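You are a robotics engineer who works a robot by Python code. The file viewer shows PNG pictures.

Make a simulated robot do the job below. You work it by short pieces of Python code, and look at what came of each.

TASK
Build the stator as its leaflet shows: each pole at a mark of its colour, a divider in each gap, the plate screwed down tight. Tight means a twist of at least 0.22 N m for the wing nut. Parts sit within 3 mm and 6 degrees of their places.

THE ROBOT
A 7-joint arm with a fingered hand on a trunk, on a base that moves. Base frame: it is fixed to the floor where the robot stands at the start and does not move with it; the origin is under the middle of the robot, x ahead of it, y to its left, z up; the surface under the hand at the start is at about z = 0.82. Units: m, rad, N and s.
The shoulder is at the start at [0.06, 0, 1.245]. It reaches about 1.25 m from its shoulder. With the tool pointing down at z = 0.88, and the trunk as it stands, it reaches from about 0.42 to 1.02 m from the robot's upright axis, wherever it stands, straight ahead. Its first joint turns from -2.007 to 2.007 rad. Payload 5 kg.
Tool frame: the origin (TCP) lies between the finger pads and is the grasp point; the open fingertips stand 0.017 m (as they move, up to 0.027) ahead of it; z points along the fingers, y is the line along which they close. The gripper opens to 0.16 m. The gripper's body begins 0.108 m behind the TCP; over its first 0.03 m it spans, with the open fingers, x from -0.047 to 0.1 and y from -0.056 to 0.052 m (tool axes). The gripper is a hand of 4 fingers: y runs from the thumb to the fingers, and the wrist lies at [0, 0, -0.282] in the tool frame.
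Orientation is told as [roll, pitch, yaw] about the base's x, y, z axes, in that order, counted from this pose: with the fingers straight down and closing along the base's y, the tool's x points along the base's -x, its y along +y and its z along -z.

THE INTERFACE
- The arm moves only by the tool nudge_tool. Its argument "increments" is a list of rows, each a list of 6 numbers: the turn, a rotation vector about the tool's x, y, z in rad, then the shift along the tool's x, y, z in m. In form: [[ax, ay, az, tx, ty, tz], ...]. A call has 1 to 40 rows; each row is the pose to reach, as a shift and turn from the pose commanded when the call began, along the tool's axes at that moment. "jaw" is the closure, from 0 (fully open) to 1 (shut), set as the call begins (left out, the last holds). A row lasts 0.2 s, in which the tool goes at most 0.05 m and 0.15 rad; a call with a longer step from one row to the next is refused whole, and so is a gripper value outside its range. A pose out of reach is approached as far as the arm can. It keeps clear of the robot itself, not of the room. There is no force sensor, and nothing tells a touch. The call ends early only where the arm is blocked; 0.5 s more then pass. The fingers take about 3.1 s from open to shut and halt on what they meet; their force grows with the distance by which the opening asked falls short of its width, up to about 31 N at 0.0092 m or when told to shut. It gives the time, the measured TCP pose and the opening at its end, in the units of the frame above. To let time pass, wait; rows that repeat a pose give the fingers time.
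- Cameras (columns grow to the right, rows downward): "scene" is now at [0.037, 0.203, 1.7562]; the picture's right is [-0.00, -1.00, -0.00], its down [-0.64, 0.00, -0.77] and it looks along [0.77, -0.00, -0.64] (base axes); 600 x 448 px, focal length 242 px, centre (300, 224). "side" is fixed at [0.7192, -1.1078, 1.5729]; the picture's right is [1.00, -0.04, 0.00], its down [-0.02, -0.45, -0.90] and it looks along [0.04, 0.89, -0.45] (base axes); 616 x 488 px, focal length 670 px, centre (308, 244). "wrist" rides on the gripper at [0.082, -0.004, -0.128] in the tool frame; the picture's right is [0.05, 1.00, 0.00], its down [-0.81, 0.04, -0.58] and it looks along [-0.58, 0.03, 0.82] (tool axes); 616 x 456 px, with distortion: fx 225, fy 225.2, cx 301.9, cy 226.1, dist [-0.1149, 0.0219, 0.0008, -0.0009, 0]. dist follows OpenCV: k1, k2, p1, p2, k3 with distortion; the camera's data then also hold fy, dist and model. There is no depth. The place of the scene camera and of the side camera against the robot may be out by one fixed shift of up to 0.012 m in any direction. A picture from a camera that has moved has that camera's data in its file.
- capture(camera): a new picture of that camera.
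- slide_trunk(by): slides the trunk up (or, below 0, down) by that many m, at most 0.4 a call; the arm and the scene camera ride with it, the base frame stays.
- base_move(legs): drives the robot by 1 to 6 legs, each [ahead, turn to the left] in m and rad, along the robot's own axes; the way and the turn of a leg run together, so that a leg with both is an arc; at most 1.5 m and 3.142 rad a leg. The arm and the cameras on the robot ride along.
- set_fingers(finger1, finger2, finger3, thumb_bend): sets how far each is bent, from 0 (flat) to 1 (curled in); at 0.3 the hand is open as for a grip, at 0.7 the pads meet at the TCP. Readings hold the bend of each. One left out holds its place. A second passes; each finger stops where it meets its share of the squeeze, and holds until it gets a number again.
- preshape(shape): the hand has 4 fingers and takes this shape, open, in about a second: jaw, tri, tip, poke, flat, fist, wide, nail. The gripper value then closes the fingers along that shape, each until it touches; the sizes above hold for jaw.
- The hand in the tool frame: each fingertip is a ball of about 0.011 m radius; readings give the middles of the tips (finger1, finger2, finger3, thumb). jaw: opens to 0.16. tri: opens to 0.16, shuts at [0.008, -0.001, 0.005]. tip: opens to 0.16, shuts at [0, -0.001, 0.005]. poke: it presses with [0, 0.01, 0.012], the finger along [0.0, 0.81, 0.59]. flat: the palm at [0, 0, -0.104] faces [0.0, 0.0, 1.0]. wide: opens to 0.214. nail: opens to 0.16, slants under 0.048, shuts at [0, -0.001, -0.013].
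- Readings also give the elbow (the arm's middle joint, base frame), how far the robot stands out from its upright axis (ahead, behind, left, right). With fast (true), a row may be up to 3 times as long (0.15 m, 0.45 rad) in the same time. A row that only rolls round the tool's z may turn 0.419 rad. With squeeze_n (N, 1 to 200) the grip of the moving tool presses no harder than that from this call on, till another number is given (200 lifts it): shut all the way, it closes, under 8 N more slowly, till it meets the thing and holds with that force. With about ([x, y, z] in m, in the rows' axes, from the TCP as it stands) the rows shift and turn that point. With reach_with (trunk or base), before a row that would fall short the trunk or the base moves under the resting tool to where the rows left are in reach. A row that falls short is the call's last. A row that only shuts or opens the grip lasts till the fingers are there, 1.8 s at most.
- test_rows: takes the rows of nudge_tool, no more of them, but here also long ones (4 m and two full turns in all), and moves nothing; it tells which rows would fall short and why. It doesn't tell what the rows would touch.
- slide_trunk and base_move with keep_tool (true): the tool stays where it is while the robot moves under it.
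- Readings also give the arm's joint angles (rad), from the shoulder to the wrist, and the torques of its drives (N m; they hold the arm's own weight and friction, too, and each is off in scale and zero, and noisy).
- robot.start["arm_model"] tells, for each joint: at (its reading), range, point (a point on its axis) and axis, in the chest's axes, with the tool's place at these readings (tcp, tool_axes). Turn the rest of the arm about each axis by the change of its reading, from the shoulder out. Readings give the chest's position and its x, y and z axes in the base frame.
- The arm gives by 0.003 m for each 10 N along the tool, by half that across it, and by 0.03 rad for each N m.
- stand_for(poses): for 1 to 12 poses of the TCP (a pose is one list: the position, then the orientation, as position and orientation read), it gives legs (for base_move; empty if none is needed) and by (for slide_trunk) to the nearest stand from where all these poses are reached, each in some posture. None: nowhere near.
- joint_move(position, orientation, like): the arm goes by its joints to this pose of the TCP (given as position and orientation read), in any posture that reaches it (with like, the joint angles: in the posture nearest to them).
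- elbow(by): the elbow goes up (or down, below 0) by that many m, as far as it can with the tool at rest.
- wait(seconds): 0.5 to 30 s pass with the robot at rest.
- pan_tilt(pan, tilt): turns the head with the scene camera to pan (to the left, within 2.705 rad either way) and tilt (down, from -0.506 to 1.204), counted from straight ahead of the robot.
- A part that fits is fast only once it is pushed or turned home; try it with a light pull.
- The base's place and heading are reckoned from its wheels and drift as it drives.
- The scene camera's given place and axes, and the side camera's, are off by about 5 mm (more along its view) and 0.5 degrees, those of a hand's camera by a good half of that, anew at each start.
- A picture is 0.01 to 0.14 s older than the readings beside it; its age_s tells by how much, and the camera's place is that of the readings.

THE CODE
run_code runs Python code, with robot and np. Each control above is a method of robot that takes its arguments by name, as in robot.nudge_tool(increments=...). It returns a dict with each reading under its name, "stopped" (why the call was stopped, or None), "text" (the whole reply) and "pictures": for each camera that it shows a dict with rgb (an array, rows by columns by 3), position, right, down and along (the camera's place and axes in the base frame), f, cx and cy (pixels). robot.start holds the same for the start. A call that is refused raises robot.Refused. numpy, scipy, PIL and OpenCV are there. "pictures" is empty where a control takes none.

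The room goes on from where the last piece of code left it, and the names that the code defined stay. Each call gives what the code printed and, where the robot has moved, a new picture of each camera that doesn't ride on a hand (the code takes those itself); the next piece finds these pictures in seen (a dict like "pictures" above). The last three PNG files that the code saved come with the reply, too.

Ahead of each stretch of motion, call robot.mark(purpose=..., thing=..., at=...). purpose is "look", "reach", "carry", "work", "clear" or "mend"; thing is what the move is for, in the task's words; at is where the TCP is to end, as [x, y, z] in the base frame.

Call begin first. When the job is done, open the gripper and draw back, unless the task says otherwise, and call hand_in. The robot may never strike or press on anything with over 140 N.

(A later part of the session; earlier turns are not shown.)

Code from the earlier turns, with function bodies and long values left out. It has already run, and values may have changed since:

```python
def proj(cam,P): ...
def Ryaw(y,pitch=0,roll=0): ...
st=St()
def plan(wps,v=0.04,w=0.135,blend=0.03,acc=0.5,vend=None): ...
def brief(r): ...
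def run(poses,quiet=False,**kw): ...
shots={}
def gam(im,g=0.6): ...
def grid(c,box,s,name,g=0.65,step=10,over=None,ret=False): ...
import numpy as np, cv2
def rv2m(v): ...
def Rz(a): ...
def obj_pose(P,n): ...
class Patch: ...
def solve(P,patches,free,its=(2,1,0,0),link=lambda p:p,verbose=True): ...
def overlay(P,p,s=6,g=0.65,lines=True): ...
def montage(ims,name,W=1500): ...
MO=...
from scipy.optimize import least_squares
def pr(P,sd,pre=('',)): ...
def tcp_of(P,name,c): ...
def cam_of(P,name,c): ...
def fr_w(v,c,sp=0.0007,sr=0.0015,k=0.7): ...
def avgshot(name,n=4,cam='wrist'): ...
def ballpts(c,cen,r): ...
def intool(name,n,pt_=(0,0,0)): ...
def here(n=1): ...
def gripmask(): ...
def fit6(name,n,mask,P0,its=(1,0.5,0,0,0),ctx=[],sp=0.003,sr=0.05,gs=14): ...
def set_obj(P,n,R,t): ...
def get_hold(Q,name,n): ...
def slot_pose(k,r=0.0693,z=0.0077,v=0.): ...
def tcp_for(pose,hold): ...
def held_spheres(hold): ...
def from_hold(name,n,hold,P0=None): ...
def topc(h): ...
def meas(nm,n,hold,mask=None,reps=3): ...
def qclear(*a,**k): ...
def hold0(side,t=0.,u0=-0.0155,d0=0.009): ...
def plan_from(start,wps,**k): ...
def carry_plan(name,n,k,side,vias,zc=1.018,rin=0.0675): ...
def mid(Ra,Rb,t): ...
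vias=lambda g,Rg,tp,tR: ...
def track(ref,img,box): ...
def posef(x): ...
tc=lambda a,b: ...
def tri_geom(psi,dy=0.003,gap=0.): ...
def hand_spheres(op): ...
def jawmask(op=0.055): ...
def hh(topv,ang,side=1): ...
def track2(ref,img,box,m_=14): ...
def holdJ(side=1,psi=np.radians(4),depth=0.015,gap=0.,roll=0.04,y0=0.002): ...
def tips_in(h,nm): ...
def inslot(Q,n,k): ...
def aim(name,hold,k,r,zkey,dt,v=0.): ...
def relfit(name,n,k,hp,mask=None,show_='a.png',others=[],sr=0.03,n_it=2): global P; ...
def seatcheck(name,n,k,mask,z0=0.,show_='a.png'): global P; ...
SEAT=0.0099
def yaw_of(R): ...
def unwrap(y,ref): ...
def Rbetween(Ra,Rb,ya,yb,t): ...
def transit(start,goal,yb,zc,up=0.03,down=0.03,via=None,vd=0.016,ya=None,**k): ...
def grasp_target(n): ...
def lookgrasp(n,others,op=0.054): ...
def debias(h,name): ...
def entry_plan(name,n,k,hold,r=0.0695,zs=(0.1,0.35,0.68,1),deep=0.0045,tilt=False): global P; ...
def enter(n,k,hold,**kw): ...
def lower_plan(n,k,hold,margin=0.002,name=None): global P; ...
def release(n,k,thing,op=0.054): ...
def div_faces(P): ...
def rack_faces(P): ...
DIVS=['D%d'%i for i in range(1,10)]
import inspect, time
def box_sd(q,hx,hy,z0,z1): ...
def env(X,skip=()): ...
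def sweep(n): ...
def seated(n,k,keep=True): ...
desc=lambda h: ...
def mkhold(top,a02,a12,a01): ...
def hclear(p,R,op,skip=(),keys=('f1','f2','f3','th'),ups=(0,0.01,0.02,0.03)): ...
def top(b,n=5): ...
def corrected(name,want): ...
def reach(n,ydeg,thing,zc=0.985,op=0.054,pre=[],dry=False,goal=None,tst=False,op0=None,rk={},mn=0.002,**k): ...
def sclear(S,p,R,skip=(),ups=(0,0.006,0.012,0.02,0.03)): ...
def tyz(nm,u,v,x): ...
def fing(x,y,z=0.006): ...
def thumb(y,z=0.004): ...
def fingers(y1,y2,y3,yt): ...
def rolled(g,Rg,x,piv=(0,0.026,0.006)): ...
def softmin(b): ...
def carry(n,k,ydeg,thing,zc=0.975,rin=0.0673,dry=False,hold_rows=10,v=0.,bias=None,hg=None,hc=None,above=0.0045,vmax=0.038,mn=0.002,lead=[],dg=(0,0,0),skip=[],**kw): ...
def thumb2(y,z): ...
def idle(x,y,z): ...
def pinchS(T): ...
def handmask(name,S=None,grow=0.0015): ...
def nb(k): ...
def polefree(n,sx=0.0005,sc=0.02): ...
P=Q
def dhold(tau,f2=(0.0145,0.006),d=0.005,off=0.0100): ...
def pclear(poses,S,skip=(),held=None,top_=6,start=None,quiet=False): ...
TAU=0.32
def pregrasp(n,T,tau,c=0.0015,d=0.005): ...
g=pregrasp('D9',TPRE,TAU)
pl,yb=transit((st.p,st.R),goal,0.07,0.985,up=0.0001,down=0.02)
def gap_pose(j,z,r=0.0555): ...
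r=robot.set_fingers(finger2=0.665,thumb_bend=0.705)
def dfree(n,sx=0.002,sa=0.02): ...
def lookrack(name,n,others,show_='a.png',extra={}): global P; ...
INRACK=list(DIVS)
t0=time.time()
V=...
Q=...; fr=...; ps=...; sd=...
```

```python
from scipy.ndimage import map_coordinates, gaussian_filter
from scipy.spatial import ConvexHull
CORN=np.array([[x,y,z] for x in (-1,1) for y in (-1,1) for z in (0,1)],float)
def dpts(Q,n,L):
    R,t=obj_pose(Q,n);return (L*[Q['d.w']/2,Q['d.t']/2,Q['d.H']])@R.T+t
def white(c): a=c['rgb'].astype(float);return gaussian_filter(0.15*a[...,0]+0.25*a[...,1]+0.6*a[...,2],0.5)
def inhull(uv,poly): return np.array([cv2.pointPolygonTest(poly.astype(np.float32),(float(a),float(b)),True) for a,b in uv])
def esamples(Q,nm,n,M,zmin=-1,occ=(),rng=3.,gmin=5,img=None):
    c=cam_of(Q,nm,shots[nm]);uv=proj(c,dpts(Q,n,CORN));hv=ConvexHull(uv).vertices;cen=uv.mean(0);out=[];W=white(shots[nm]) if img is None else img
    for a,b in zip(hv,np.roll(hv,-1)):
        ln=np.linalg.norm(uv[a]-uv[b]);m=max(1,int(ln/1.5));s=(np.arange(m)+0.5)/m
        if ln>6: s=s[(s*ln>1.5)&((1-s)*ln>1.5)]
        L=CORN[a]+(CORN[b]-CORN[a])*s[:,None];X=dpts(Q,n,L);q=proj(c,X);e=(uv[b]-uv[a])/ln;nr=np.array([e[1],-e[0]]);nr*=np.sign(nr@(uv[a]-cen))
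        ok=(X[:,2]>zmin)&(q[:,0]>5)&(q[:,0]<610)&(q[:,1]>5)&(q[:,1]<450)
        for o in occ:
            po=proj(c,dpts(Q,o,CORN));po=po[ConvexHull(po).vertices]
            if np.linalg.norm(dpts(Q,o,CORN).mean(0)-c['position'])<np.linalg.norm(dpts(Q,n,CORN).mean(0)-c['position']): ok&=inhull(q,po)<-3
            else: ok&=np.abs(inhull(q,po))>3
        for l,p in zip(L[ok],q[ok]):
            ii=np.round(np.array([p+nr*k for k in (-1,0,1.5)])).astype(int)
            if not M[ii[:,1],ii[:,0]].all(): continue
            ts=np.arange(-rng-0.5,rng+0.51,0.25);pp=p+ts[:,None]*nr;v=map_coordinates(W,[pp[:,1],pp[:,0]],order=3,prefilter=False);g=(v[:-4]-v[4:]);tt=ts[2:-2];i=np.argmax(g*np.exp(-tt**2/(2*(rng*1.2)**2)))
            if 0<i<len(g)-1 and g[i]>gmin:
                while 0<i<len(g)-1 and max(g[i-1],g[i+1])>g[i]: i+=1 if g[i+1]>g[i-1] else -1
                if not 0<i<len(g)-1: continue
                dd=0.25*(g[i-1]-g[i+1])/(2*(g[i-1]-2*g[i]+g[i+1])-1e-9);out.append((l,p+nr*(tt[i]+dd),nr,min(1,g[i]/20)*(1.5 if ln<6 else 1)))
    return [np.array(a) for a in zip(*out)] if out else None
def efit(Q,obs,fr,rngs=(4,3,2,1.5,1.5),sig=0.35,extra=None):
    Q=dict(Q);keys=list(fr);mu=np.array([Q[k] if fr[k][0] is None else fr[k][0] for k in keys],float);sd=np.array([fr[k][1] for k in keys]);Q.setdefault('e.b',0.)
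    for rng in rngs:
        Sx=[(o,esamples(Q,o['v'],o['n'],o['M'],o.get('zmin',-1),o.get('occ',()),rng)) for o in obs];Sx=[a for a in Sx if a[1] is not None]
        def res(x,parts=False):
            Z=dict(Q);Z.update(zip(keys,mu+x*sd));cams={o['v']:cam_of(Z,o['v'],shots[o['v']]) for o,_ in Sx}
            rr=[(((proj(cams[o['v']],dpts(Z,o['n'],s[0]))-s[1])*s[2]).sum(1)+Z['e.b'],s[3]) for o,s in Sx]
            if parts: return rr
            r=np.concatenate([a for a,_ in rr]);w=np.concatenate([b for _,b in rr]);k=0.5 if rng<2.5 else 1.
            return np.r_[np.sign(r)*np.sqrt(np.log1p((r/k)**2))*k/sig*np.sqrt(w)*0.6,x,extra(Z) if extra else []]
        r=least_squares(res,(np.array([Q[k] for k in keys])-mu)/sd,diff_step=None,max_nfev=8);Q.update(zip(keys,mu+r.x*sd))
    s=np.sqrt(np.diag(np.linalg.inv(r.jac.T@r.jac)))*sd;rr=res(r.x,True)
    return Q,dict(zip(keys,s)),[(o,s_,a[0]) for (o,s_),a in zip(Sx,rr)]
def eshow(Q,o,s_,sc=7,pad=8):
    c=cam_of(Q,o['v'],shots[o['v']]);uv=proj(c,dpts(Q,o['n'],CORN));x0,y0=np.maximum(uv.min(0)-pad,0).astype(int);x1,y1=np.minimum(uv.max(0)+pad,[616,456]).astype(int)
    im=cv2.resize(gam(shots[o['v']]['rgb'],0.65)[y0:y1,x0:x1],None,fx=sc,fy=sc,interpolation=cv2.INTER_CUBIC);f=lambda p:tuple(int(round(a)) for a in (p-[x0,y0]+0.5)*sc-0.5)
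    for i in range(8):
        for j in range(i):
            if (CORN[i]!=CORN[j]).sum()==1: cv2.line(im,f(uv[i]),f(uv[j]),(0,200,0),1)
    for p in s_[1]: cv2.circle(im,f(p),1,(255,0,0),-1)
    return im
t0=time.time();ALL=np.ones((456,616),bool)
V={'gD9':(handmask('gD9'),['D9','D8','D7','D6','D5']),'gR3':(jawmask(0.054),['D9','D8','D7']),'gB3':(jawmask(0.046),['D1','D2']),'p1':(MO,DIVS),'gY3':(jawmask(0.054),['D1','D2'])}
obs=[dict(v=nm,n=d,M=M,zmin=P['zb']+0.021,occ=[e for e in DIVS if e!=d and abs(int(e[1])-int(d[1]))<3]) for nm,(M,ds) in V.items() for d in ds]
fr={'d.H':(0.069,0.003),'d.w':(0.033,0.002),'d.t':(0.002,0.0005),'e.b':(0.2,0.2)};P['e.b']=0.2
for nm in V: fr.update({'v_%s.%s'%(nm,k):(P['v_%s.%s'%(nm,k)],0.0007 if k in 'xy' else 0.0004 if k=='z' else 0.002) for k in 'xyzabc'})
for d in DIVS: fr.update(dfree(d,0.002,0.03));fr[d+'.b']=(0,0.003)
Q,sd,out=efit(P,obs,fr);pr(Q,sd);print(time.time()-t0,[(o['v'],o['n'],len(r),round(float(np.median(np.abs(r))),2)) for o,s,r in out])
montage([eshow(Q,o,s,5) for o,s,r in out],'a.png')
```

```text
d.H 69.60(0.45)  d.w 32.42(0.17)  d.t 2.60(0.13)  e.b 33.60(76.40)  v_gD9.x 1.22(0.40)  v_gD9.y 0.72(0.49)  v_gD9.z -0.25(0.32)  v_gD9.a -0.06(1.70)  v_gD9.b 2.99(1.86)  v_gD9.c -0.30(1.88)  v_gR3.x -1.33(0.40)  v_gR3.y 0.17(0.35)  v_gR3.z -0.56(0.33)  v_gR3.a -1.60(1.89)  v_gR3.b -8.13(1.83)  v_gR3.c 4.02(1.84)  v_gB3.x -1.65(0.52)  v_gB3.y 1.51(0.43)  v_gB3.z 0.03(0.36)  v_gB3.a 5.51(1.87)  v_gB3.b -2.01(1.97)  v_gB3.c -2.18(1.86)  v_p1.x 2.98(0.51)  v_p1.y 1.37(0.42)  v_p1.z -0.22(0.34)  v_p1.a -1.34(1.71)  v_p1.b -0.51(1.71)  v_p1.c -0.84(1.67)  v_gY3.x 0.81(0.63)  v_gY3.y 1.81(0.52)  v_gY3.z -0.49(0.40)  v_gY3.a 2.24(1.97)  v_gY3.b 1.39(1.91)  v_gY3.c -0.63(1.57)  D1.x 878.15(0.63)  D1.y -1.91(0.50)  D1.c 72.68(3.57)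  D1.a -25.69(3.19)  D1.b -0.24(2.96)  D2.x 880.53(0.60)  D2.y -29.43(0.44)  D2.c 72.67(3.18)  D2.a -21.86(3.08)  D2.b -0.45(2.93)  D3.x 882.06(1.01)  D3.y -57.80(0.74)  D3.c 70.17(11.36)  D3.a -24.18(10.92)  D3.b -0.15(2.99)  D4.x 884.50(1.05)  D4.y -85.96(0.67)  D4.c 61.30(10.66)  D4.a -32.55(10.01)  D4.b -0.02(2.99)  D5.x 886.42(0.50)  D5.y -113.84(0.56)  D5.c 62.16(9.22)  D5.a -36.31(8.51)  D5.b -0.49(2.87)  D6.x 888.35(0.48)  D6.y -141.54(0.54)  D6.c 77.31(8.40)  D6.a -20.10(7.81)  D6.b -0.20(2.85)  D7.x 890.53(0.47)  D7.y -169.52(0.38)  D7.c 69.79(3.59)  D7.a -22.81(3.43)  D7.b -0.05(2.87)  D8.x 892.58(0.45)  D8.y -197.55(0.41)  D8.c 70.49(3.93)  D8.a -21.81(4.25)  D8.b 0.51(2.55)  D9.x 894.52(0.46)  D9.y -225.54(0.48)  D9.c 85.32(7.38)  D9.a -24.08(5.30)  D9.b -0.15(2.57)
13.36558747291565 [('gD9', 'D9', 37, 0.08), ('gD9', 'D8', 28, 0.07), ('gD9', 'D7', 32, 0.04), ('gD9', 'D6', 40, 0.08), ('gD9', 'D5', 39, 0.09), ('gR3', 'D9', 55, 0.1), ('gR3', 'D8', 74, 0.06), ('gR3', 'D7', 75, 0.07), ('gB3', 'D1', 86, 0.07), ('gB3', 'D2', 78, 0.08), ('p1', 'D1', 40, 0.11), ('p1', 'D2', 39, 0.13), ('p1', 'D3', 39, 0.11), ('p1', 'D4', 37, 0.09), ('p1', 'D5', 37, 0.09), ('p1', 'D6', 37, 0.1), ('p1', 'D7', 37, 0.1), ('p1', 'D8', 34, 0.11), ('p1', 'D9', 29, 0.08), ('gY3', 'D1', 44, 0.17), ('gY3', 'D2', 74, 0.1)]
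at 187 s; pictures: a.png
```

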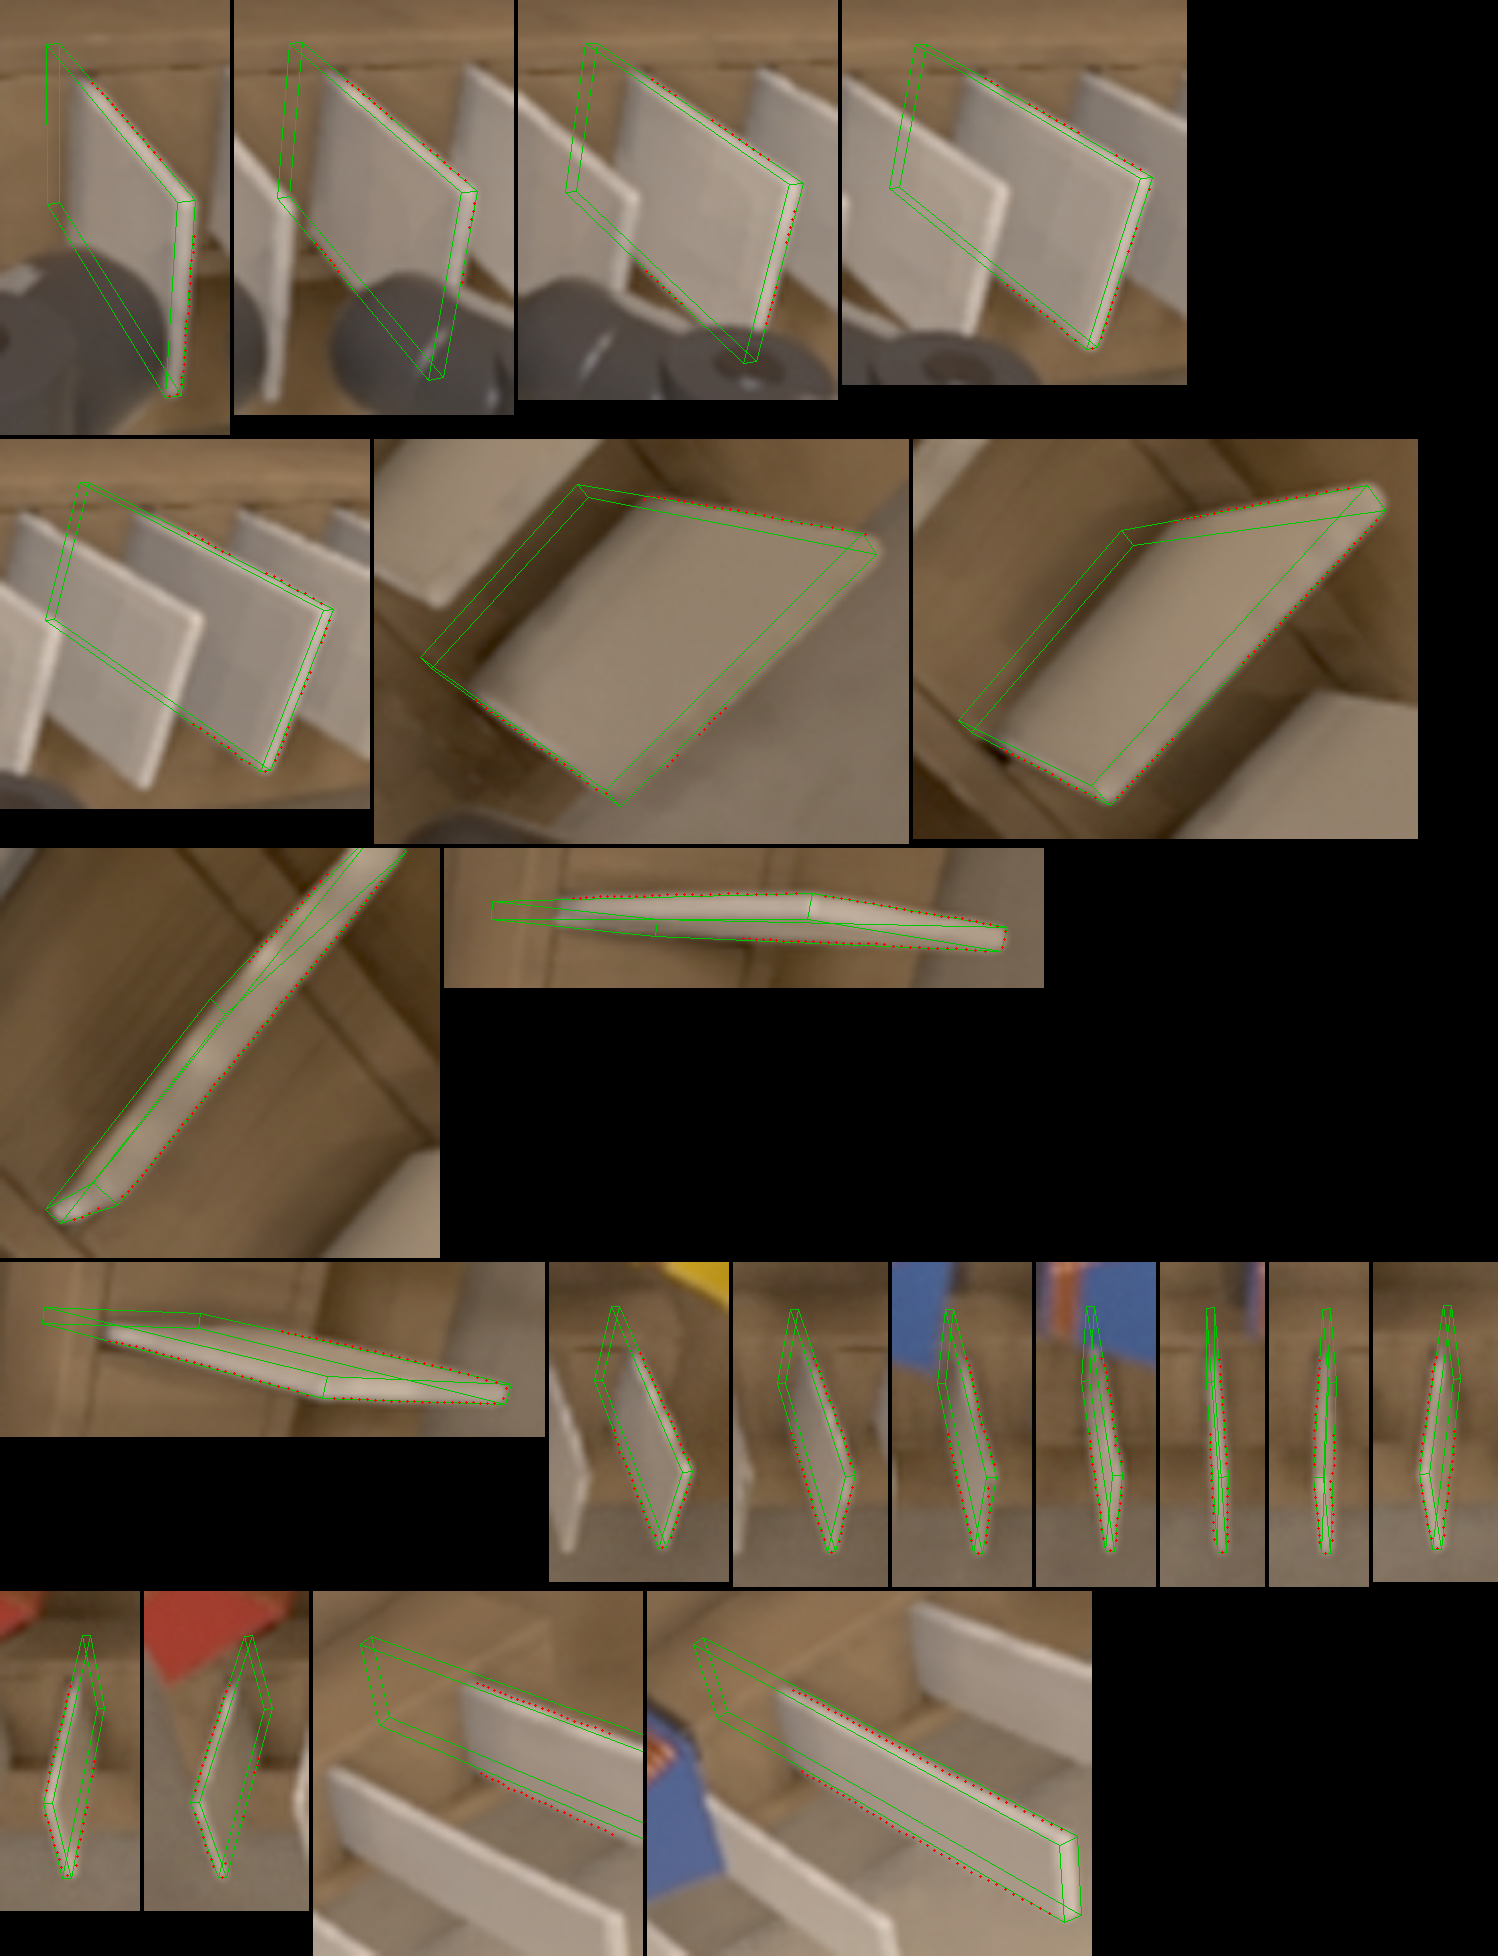

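```python
P=Q;P['d.t']=0.00255;P['k.h']=0.0165
_env0=env
def env(X,skip=()):
    D=_env0(X,list(skip)+DIVS)
    for n in DIVS:
        if n in skip: continue
        R,t=obj_pose(P,n);D[n]=box_sd((X-t)@R,P['d.w']/2,0.00125,0,P['d.H'])
    return D
def pregrasp(n,T,tau,c=0.001,d=0.005): 
    h=dhold(tau,f2=T[1][1:],d=d,off=0.01125+c);R,t=obj_pose(P,n);Ru=Rz(P[n+'.c']);tp=R@[0,0,P['d.H']]+t
    return tcp_for((Ru,tp-[0,0,P['d.H']]),h)
def lookrack(name,n,others,show_='a.png',sx=0.002,sa=0.03):
    global P
    c=shots[name];f_=fr_w(name,c);P.update({a:b[0] for a,b in f_.items()});M=handmask(name,grow=0.001)
    fr={a:(b[0],b[1]*1.5) for a,b in f_.items()}
    for o in [n]+others: fr.update(dfree(o,0.0005,sa));fr[o+'.b']=(0,0.005);fr[o+'.c']=(None,0.01)
    obs=[dict(v=name,n=d,M=M,zmin=P['zb']+0.021,occ=[e for e in INRACK if e!=d and abs(int(e[1])-int(d[1]))<3]) for d in [n]+others]
    P,sd,out=efit(P,obs,fr);pr(P,sd);print([(o['n'],len(r),round(float(np.median(np.abs(r))),2)) for o,s,r in out])
    p,R=tcp_of(P,name,c);print(top(sclear(pinchS(c['rd']['fingertips']),p,R,ups=(0,)),4))
    if show_: montage([eshow(P,o,s,6) for o,s,r in out]+[np.array(grid(c,(250,140,390,260),6,None,step=0,ret=True))],show_)
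T=st.last['fingertips'];g=pregrasp('D9',T,TAU);print(top(sclear(pinchS(T),*g),4));gc=corrected('gD9',g);print(gc[0]-st.p)
run([(st.p+(gc[0]-st.p)*np.array([min(1,a*2.5),min(1,a*2.5),a]),gc[1]) for a in (0.25,0.65,0.92,1)])
avgshot('hD9',6);lookrack('hD9','D9',['D8','D7','D6'])
```

```text
f2-D8 0.3, f2-D9 1.0, th-D9 3.8, f2-D7 25.1
[-0.0011 -0.0008 -0.0163]
t 188.3 pos [0.8947, -0.231, 0.8987] ori [0.321, -0.003, 0.086] err mm [ 0.8  0.7 -1.3] rot [0.0012 0.0001 0.0004] open 0.1186 stopped None
  q [0.436, 1.236, 0.178, 0.89, 0.133, 1.162, -2.082] tau [-1.03, -55.38, 0.62, -12.37, 0.98, -0.07, 0.27]
  tips [[0.0298, 0.1171, -0.0088], [0.0006, 0.0185, 0.0058], [-0.0298, 0.1176, -0.0094], [0.0004, -0.012, 0.0036]] bend [0.08, 0.66, 0.08, 0.7]
v_hD9.x 0.99(0.41)  v_hD9.y 1.21(0.62)  v_hD9.z 0.72(0.54)  v_hD9.a 1.79(2.17)  v_hD9.b 1.00(2.16)  v_hD9.c -0.09(2.14)  D9.x 894.39(0.36)  D9.y -225.61(0.43)  D9.c 87.37(7.59)  D9.a -23.61(8.80)  D9.b -1.12(4.59)  D8.x 892.59(0.34)  D8.y -197.60(0.44)  D8.c 70.83(9.90)  D8.a -22.28(8.83)  D8.b -0.44(4.23)  D7.x 890.53(0.33)  D7.y -169.57(0.47)  D7.c 71.44(9.56)  D7.a -19.70(9.79)  D7.b -0.98(4.40)  D6.x 888.38(0.33)  D6.y -141.56(0.47)  D6.c 79.57(8.27)  D6.a -18.21(10.25)  D6.b -0.17(4.16)
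[('D9', 32, 0.06), ('D8', 22, 0.05), ('D7', 25, 0.05), ('D6', 45, 0.04)]
f2-D8 0.4, f2-D9 1.7, th-D9 3.3, f2-D7 24.9
at 188 s; pictures: scene, side, a.png
```

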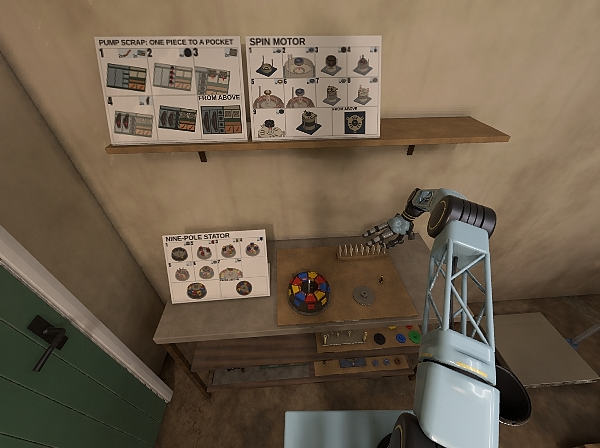

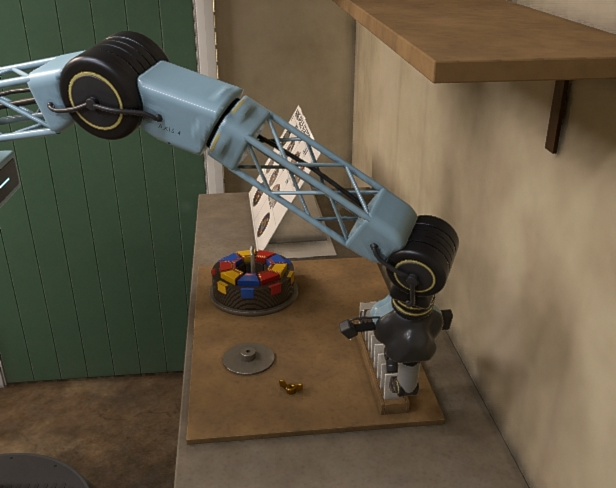

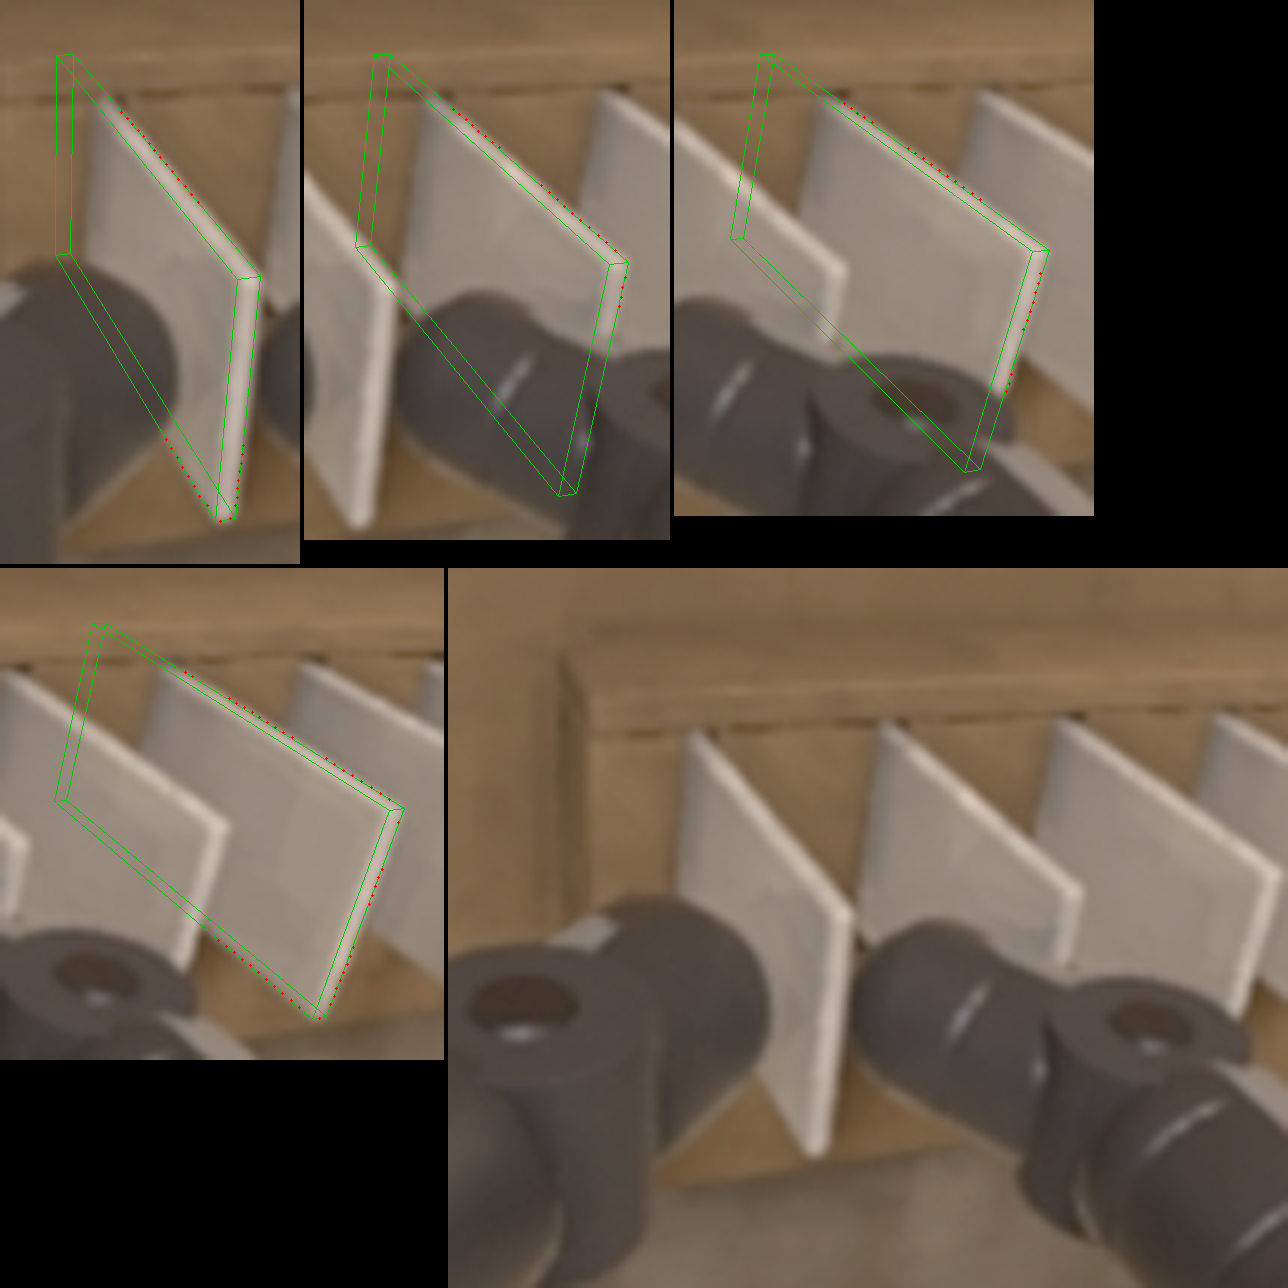

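```python
robot.mark(purpose='carry',thing='divider',at=[0.707,0.160,0.915])
r=robot.set_fingers(finger2=0.68,thumb_bend=0.82);st.last=r;brief(r)
avgshot('iD9',6);lookrack('iD9','D9',['D8','D7','D6'])
```

```text
t 189.3 pos [0.8953, -0.233, 0.8999] ori [0.321, -0.004, 0.084] err mm [ 1.4 -1.3 -0.1] rot [ 0.0013 -0.0009 -0.0016] open 0.1051 stopped None
  q [0.438, 1.236, 0.178, 0.89, 0.133, 1.164, -2.084] tau [-3.25, -53.2, 2.73, -10.44, 1.63, 0.52, 0.2]
  tips [[0.0298, 0.1171, -0.0088], [0.0001, 0.0185, 0.0084], [-0.0298, 0.1176, -0.0094], [0.0004, 0.0003, -0.0028]] bend [0.08, 0.65, 0.08, 0.77]
v_iD9.x 1.06(0.41)  v_iD9.y -0.41(0.62)  v_iD9.z 0.94(0.56)  v_iD9.a 2.10(2.18)  v_iD9.b 0.73(2.16)  v_iD9.c -1.09(2.15)  D9.x 894.55(0.36)  D9.y -225.75(0.43)  D9.c 88.39(9.41)  D9.a -64.42(9.71)  D9.b -1.21(4.57)  D8.x 892.55(0.34)  D8.y -197.56(0.45)  D8.c 70.68(9.90)  D8.a -24.48(8.99)  D8.b 0.01(4.25)  D7.x 890.48(0.33)  D7.y -169.58(0.47)  D7.c 73.13(9.45)  D7.a -19.00(9.85)  D7.b -0.83(4.40)  D6.x 888.34(0.33)  D6.y -141.59(0.47)  D6.c 81.18(8.29)  D6.a -18.17(10.36)  D6.b -0.04(4.16)
[('D9', 22, 0.07), ('D8', 24, 0.02), ('D7', 26, 0.06), ('D6', 45, 0.06)]
th-D9 -1.9, f2-D9 -1.5, f2-D8 0.9, th-D8 23.6
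at 189 s; pictures: scene, side, a.png
```

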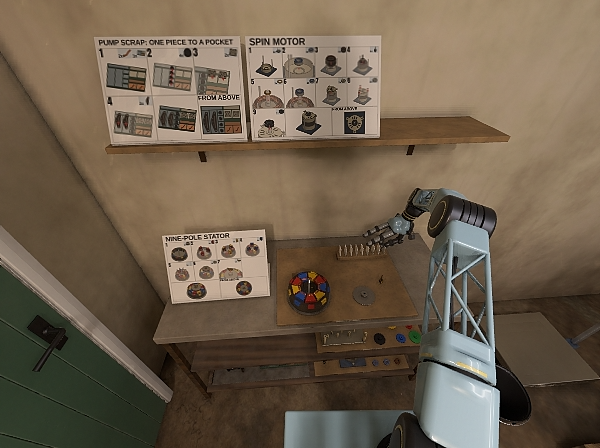

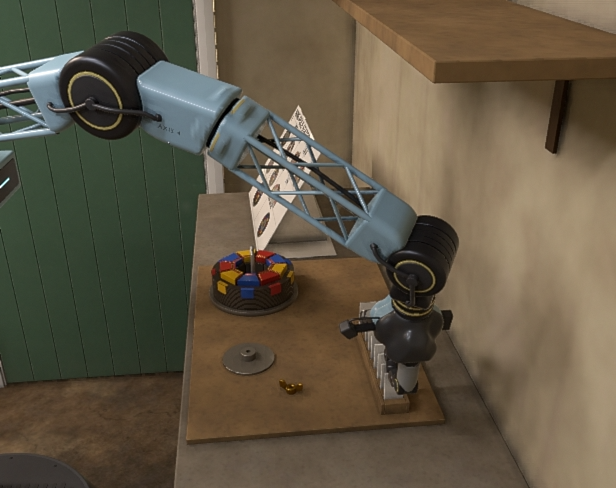

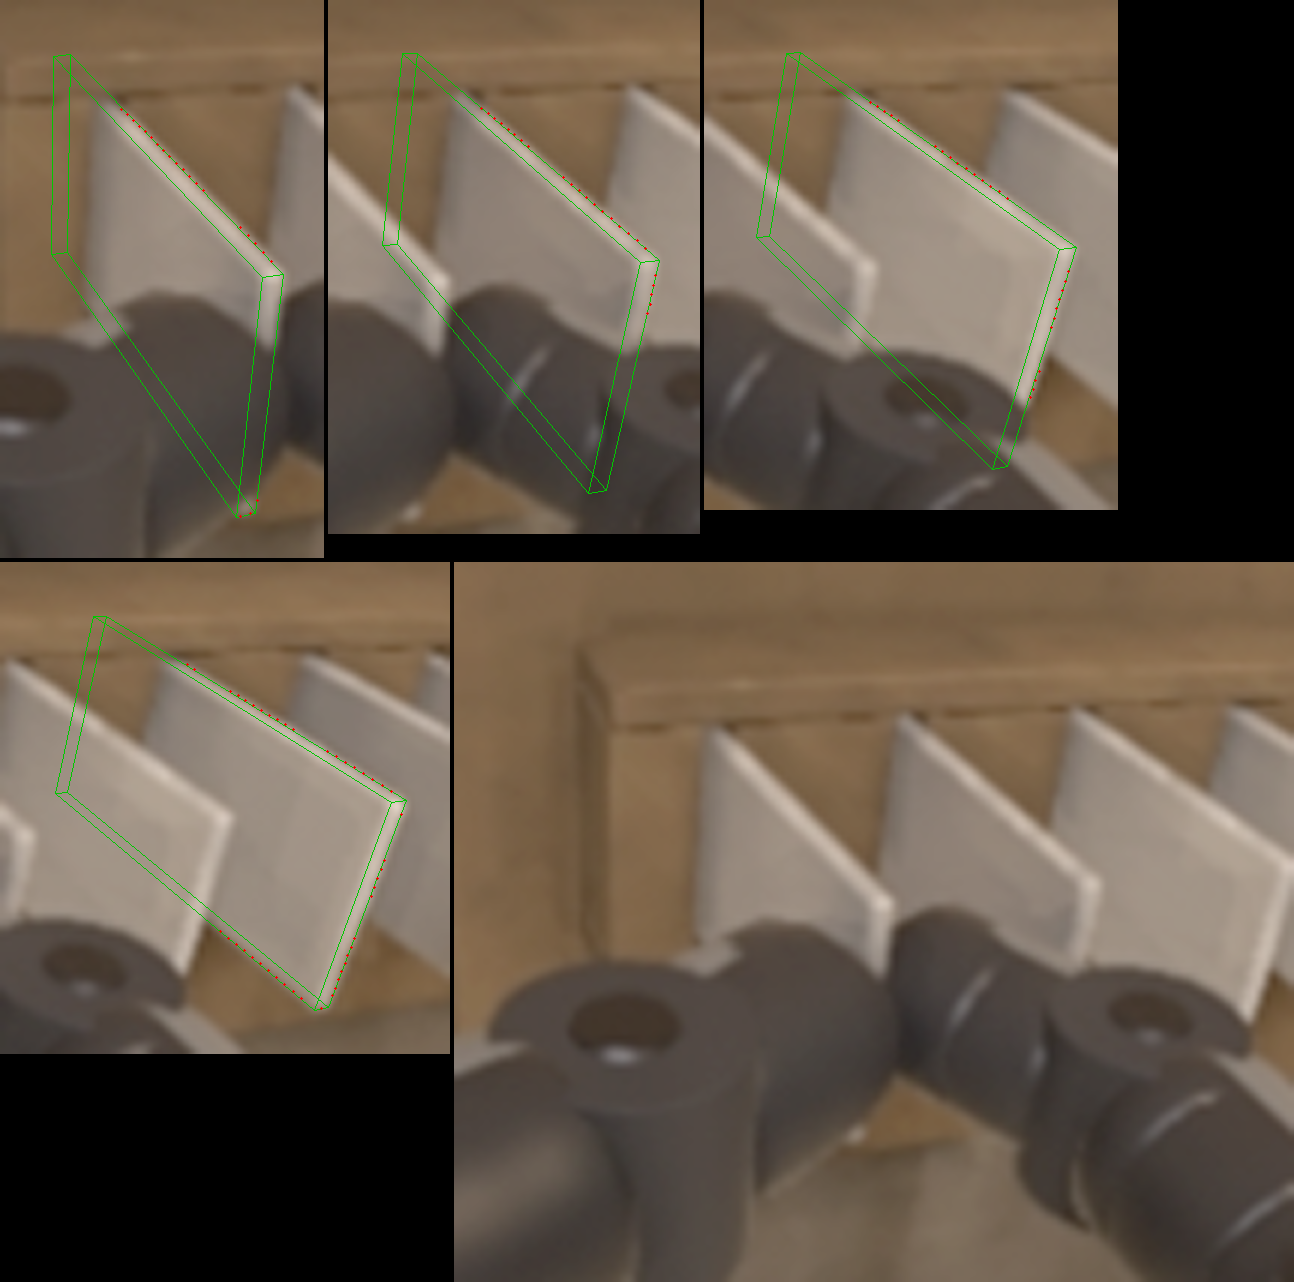

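```python
r=robot.set_fingers(finger2=0.688,thumb_bend=0.748);st.last=r;brief(r)
avgshot('iD9',6);lookrack('iD9','D9',['D8','D7','D6'])
T=np.array(r['fingertips']);d=T[1]-T[3];print('dist',np.linalg.norm(d),'tilt',np.arctan2(d[2],d[1]))
```

```text
t 190.3 pos [0.8962, -0.2307, 0.9016] ori [0.322, -0.004, 0.086] err mm [2.3 1.  1.6] rot [ 0.0023 -0.0008  0.0004] open 0.1157 stopped None
  q [0.436, 1.236, 0.178, 0.892, 0.133, 1.162, -2.082] tau [-1.31, -55.04, 1.0, -11.72, 0.84, 0.07, 0.27]
  tips [[0.0298, 0.1171, -0.0088], [0.0002, 0.0151, 0.0061], [-0.0298, 0.1176, -0.0094], [0.0005, -0.0088, 0.0029]] bend [0.08, 0.69, 0.08, 0.7]
v_iD9.x 1.13(0.41)  v_iD9.y 1.62(0.61)  v_iD9.z 0.69(0.55)  v_iD9.a 1.33(2.18)  v_iD9.b -0.60(2.16)  v_iD9.c 0.52(2.14)  D9.x 894.36(0.36)  D9.y -225.69(0.43)  D9.c 83.98(7.93)  D9.a -2.73(8.42)  D9.b 0.38(4.58)  D8.x 892.63(0.34)  D8.y -197.71(0.45)  D8.c 71.53(9.90)  D8.a -23.39(9.00)  D8.b -0.95(4.27)  D7.x 890.59(0.33)  D7.y -169.65(0.47)  D7.c 74.88(9.29)  D7.a -21.43(9.81)  D7.b -0.82(4.40)  D6.x 888.45(0.33)  D6.y -141.61(0.47)  D6.c 80.50(8.26)  D6.a -18.21(10.32)  D6.b 0.20(4.17)
[('D9', 30, 0.08), ('D8', 22, 0.06), ('D7', 26, 0.06), ('D6', 44, 0.05)]
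th-D9 -1.2, f2-D9 0.4, f2-D8 1.9, f2-D7 26.3
dist 0.024115140472325682 tilt 0.13309962761038402
at 190 s; pictures: scene, side, a.png
```

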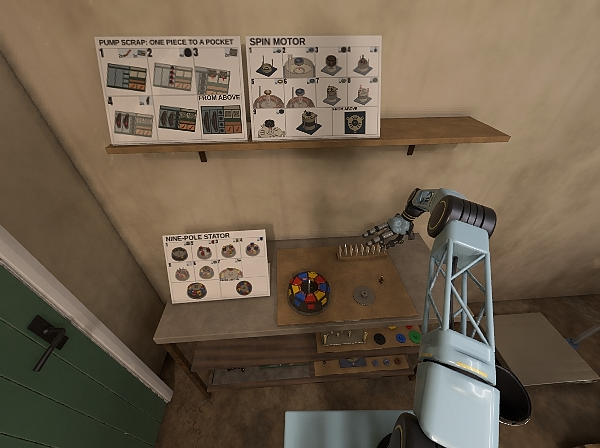

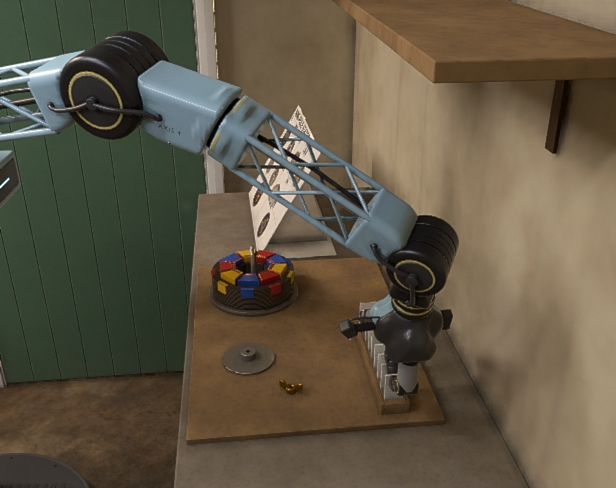

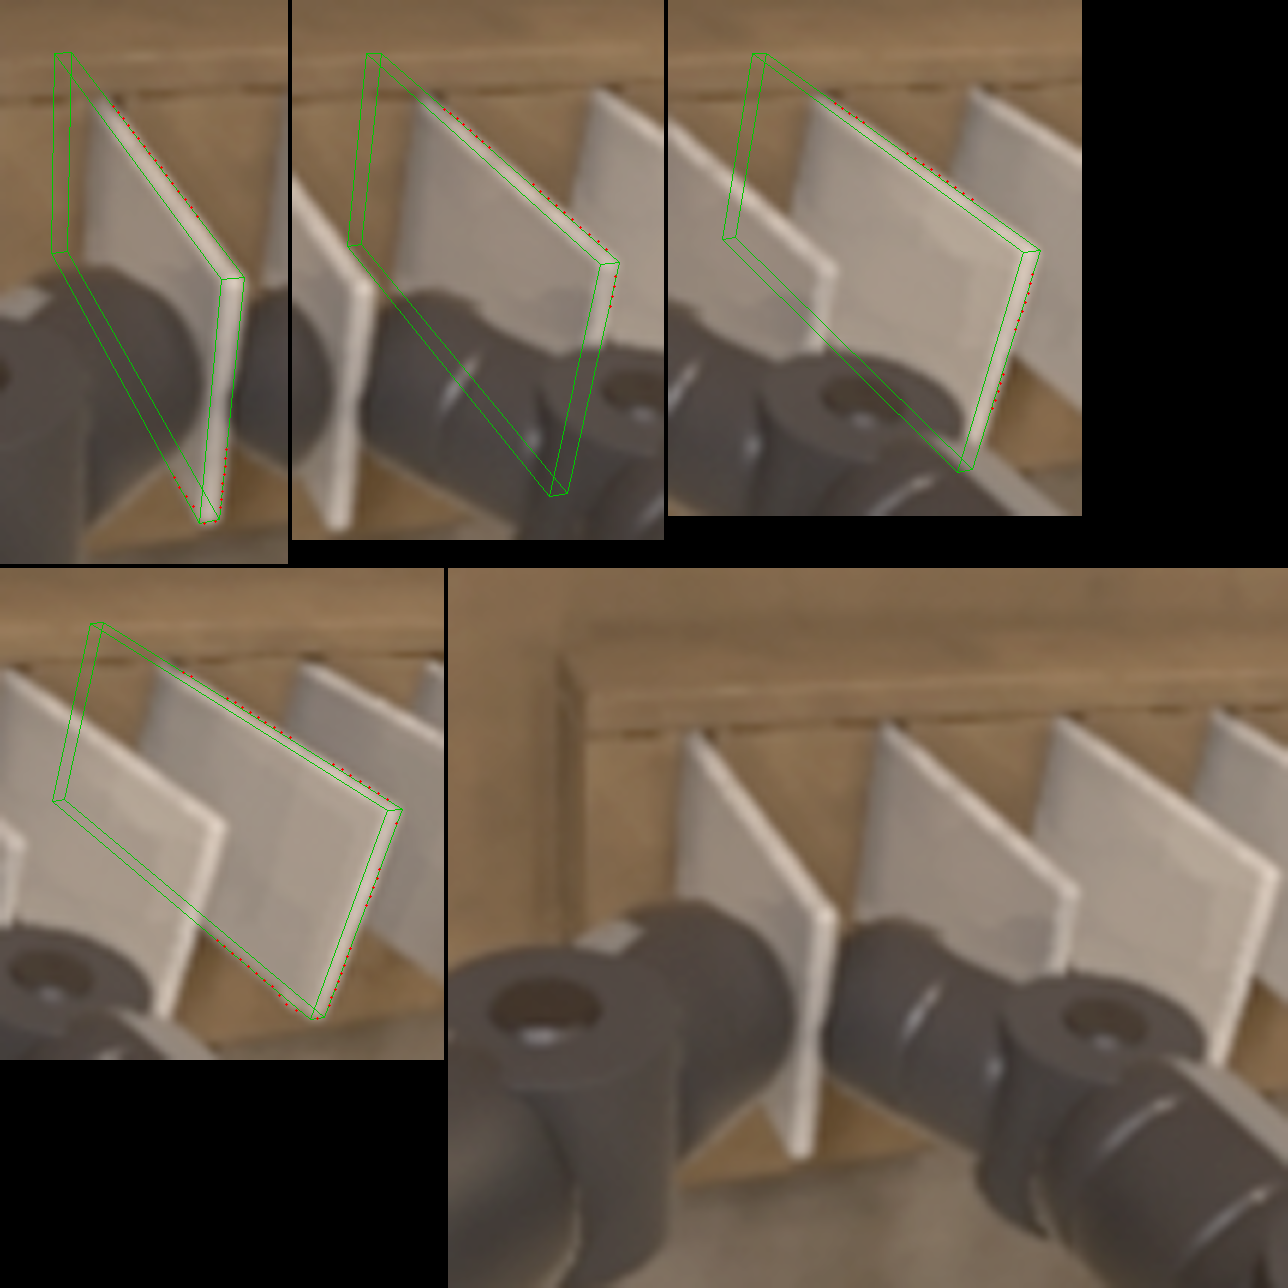

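```python
PIV=np.array([0,0.004,0.0045])
def rollto(p,R,da,up): R2=R@rv2m(np.array([da,0,0]));return p+R@PIV-R2@PIV+[0,0,up],R2
print(np.round(rollto(st.p,st.R,0.1,0)[1][2],3),np.round(st.R[2],3))
run([rollto(st.p,st.R,a,u) for a,u in ((0.02,0.004),(0.07,0.009),(0.1,0.011))]);avgshot('jD9',6)
def lookheld(name,n,hp,zmin=-1,occ=[],sp=0.003,sr=0.1,rngs=(6,4,3,2,1.5,1.5),show_=None):
    global P
    if 'v_%s.x'%name not in P: P.update({a:b[0] for a,b in fr_w(name,shots[name]).items()})
    P=from_hold(name,n,hp);M=handmask(name,grow=0.0007);T=np.array(shots[name]['rd']['fingertips']);p,R=tcp_of(P,name,shots[name]);TW=T@R.T+p
    fr={n+'.'+k:(None,0.01 if k in 'xyz' else sr) for k in 'xyzabc'};pin0=hp[0].T@((T[1]+T[3])/2-hp[1])
    def extra(Z):
        Ro,to=obj_pose(Z,n);q=(TW[[1,3]]-to)@Ro;m=q.mean(0)
        return [(m[1]+0.0011)/0.0006,(m[0]-pin0[0])/sp,(m[2]-pin0[2])/sp]
    P,sd,out=efit(P,[dict(v=name,n=n,M=M,zmin=zmin,occ=occ)],fr,rngs=rngs,extra=extra)
    h=get_hold(P,name,n);q=(T[[1,3]]-h[1])@h[0];d=T[1]-T[3];o,s,r=out[0]
    print(name,'tilt %.3f (tips %.3f, dist %.1f) swing %.3f yaw %.3f'%(np.arctan2(h[0][2,1],h[0][1,1]),np.arctan2(d[2],d[1]),np.linalg.norm(d)*1e3,h[0][0,2],h[0][1,0]),'finger',np.round((q[0]-[0,0,P['d.H']])*1e3,1),'thumb',np.round((q[1]-[0,0,P['d.H']])*1e3,1),'n',len(r),'res',round(float(np.median(np.abs(r))),2))
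    im=eshow(P,o,s,8,pad=14)
    if show_: montage([im,np.array(grid(shots[name],(250,130,390,260),6,None,step=0,ret=True))],show_)
    return h,im
hp=dhold(0.22,f2=(0.0151,0.0061),d=0.004,off=0.011)
hold,_=lookheld('jD9','D9',hp,zmin=P['zb']+0.02,show_='a.png');print('bottom above board',P['D9.z'],P['D9.a'])
```

```text
[-0.003  0.218 -0.976] [-0.003  0.314 -0.949]
t 191.4 pos [0.8944, -0.2287, 0.911] ori [0.221, -0.002, 0.084] err mm [ 0.5  2.7 -0.5] rot [ 0.0011  0.0011 -0.0016] open 0.1157 stopped None
  q [0.382, 1.173, 0.108, 0.97, 0.113, 1.093, -2.047] tau [-2.58, -54.45, -0.58, -12.13, 0.84, 0.03, 0.32]
  tips [[0.0298, 0.1171, -0.0088], [0.0002, 0.0151, 0.0061], [-0.0298, 0.1176, -0.0094], [-0.0004, -0.0088, 0.0034]] bend [0.08, 0.69, 0.08, 0.7]
jD9 tilt 0.209 (tips 0.112, dist 24.1) swing 0.009 yaw -0.005 finger [-1.3 10.9 -4.8] thumb [ -0.5 -13.1  -7.1] n 37 res 0.04
bottom above board 0.007734804485744935 0.012040900829043483
at 191 s; pictures: scene, side, a.png
```

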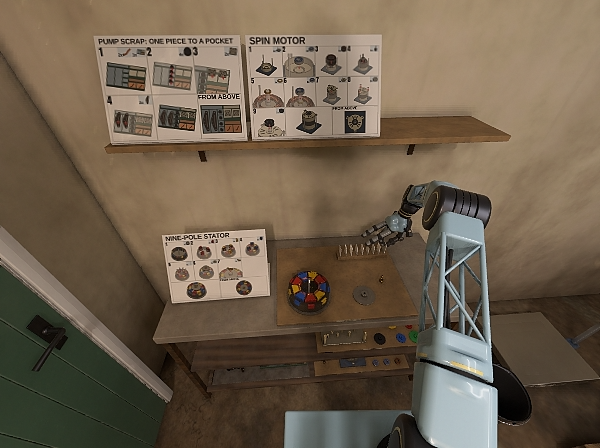

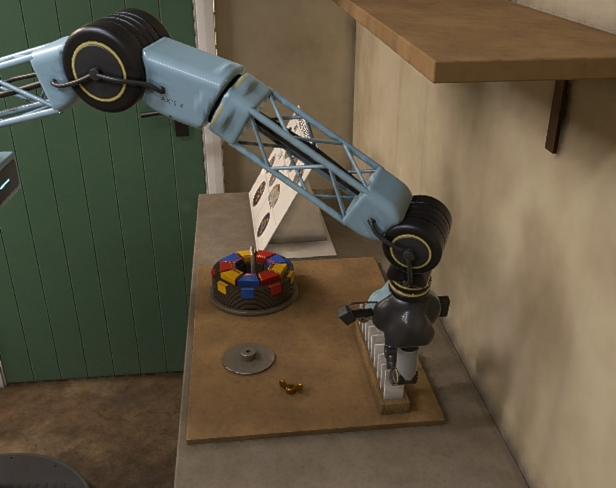

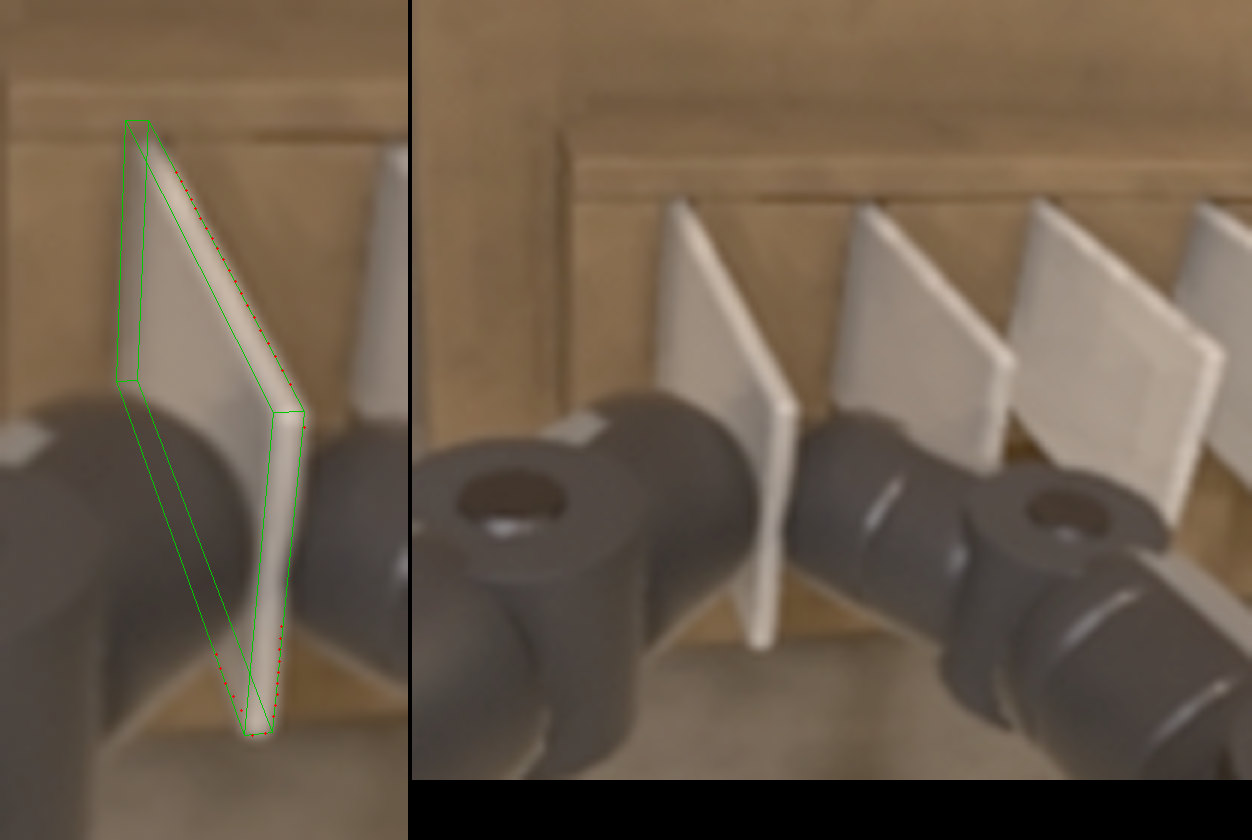

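```python
def dheld(h):
    L=np.array([[x,0,z] for x in (-0.0162,0,0.0162) for z in (0,0.015,0.03,0.05)]);return np.c_[L@h[0].T+h[1],np.full(len(L),0.0013)]
def holdT(T,tau,d=0.0055):
    T=np.array(T);m=(T[1]+T[3])/2;m[0]=0;n=np.array([0,np.cos(tau),np.sin(tau)]);z=np.array([0,np.sin(tau),-np.cos(tau)])
    return np.c_[[-1,0,0],n,z],m+n*0.0011-z*(P['d.H']-d)
PTOP=SEAT+P['p.H']
def dcarry(n,j,h,via=[],zc=0.998,dry=False,above=0.005,bias=(0.0008,0.0006,-0.0003),out=0.022):
    goal=tcp_for(gap_pose(j,PTOP+above),h);p0=st.p;ya=yaw_of(st.R);yb=yaw_of(goal[1])
    Ru=Ryaw(0)@Ryaw(0).T@Rz(ya)@Ryaw(0,0,np.arctan2(h[0][2,1],h[0][1,1]));Ru=Rz(ya)@h[0].T
    pu=p0+st.R@PIV-Ru@PIV+[0,0,out]
    def mk(goal):
        pts=[pu+[-0.035,0.0,0.052]]+[np.r_[q,zc] for q in via]+[np.r_[goal[0][:2]+(np.r_[via[-1] if via else pu[:2]]-goal[0][:2])*0.08,zc]]
        s=np.r_[0,np.cumsum(np.linalg.norm(np.diff(pts,axis=0),axis=1))]
        w=[(pu,Ru,0.02)]+[(q,Rz(ya+(yb-ya)*a/s[-1])@h[0].T) for q,a in zip(pts,s)]+[(goal[0]+[0,0,0.008],goal[1],0.02),(goal[0],goal[1],0.01)]
        return plan(w,v=0.04,w=0.14,blend=0.035,acc=0.3)
    pl=mk(goal);m=pclear(pl,pinchS(st.last['fingertips']),skip=[n,'board','rack'],held=dheld(h));pl=mk((goal[0]-np.array(bias),goal[1]))
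    if dry or m<0.003: return False
    robot.mark(purpose='carry',thing='divider',at=[float(goal[0][0]),float(goal[0][1]),0.92])
    run(pl);st.yaw=yb;avgshot('e'+n,6)
    if n in INRACK: INRACK.remove(n)
    return True
T=st.last['fingertips'];hD=holdT(T,0.135)
if dcarry('D9',0,hD,via=[(0.63,0.08)],out=0.012): 
    grid(shots['eD9'],(220,90,410,270),7,'b.png',step=0)
```

```text
clear: held-Y1 4.8@16, held-R2 5.0@16, f2-D8 7.3@0, held-ring 14.9@16, held-D8 16.3@3, held-B1 24.5@14 | rows 17
t 195.1 pos [0.604, 0.137, 0.9796] ori [0.132, 0.002, 0.416] err mm [2.  1.9 1.9] rot [-0.0036  0.0006 -0.0028] open 0.1157 stopped None
  q [-0.023, 0.581, 0.19, 2.063, 0.049, 0.539, -1.843] tau [-0.38, -32.83, 0.39, -6.48, 0.68, -0.23, 0.27]
  tips [[0.0298, 0.1171, -0.0088], [0.0002, 0.0151, 0.0061], [-0.0298, 0.1176, -0.0094], [-0.0004, -0.0088, 0.0034]] bend [0.08, 0.69, 0.08, 0.7]
at 195 s; pictures: scene, side, b.png
```

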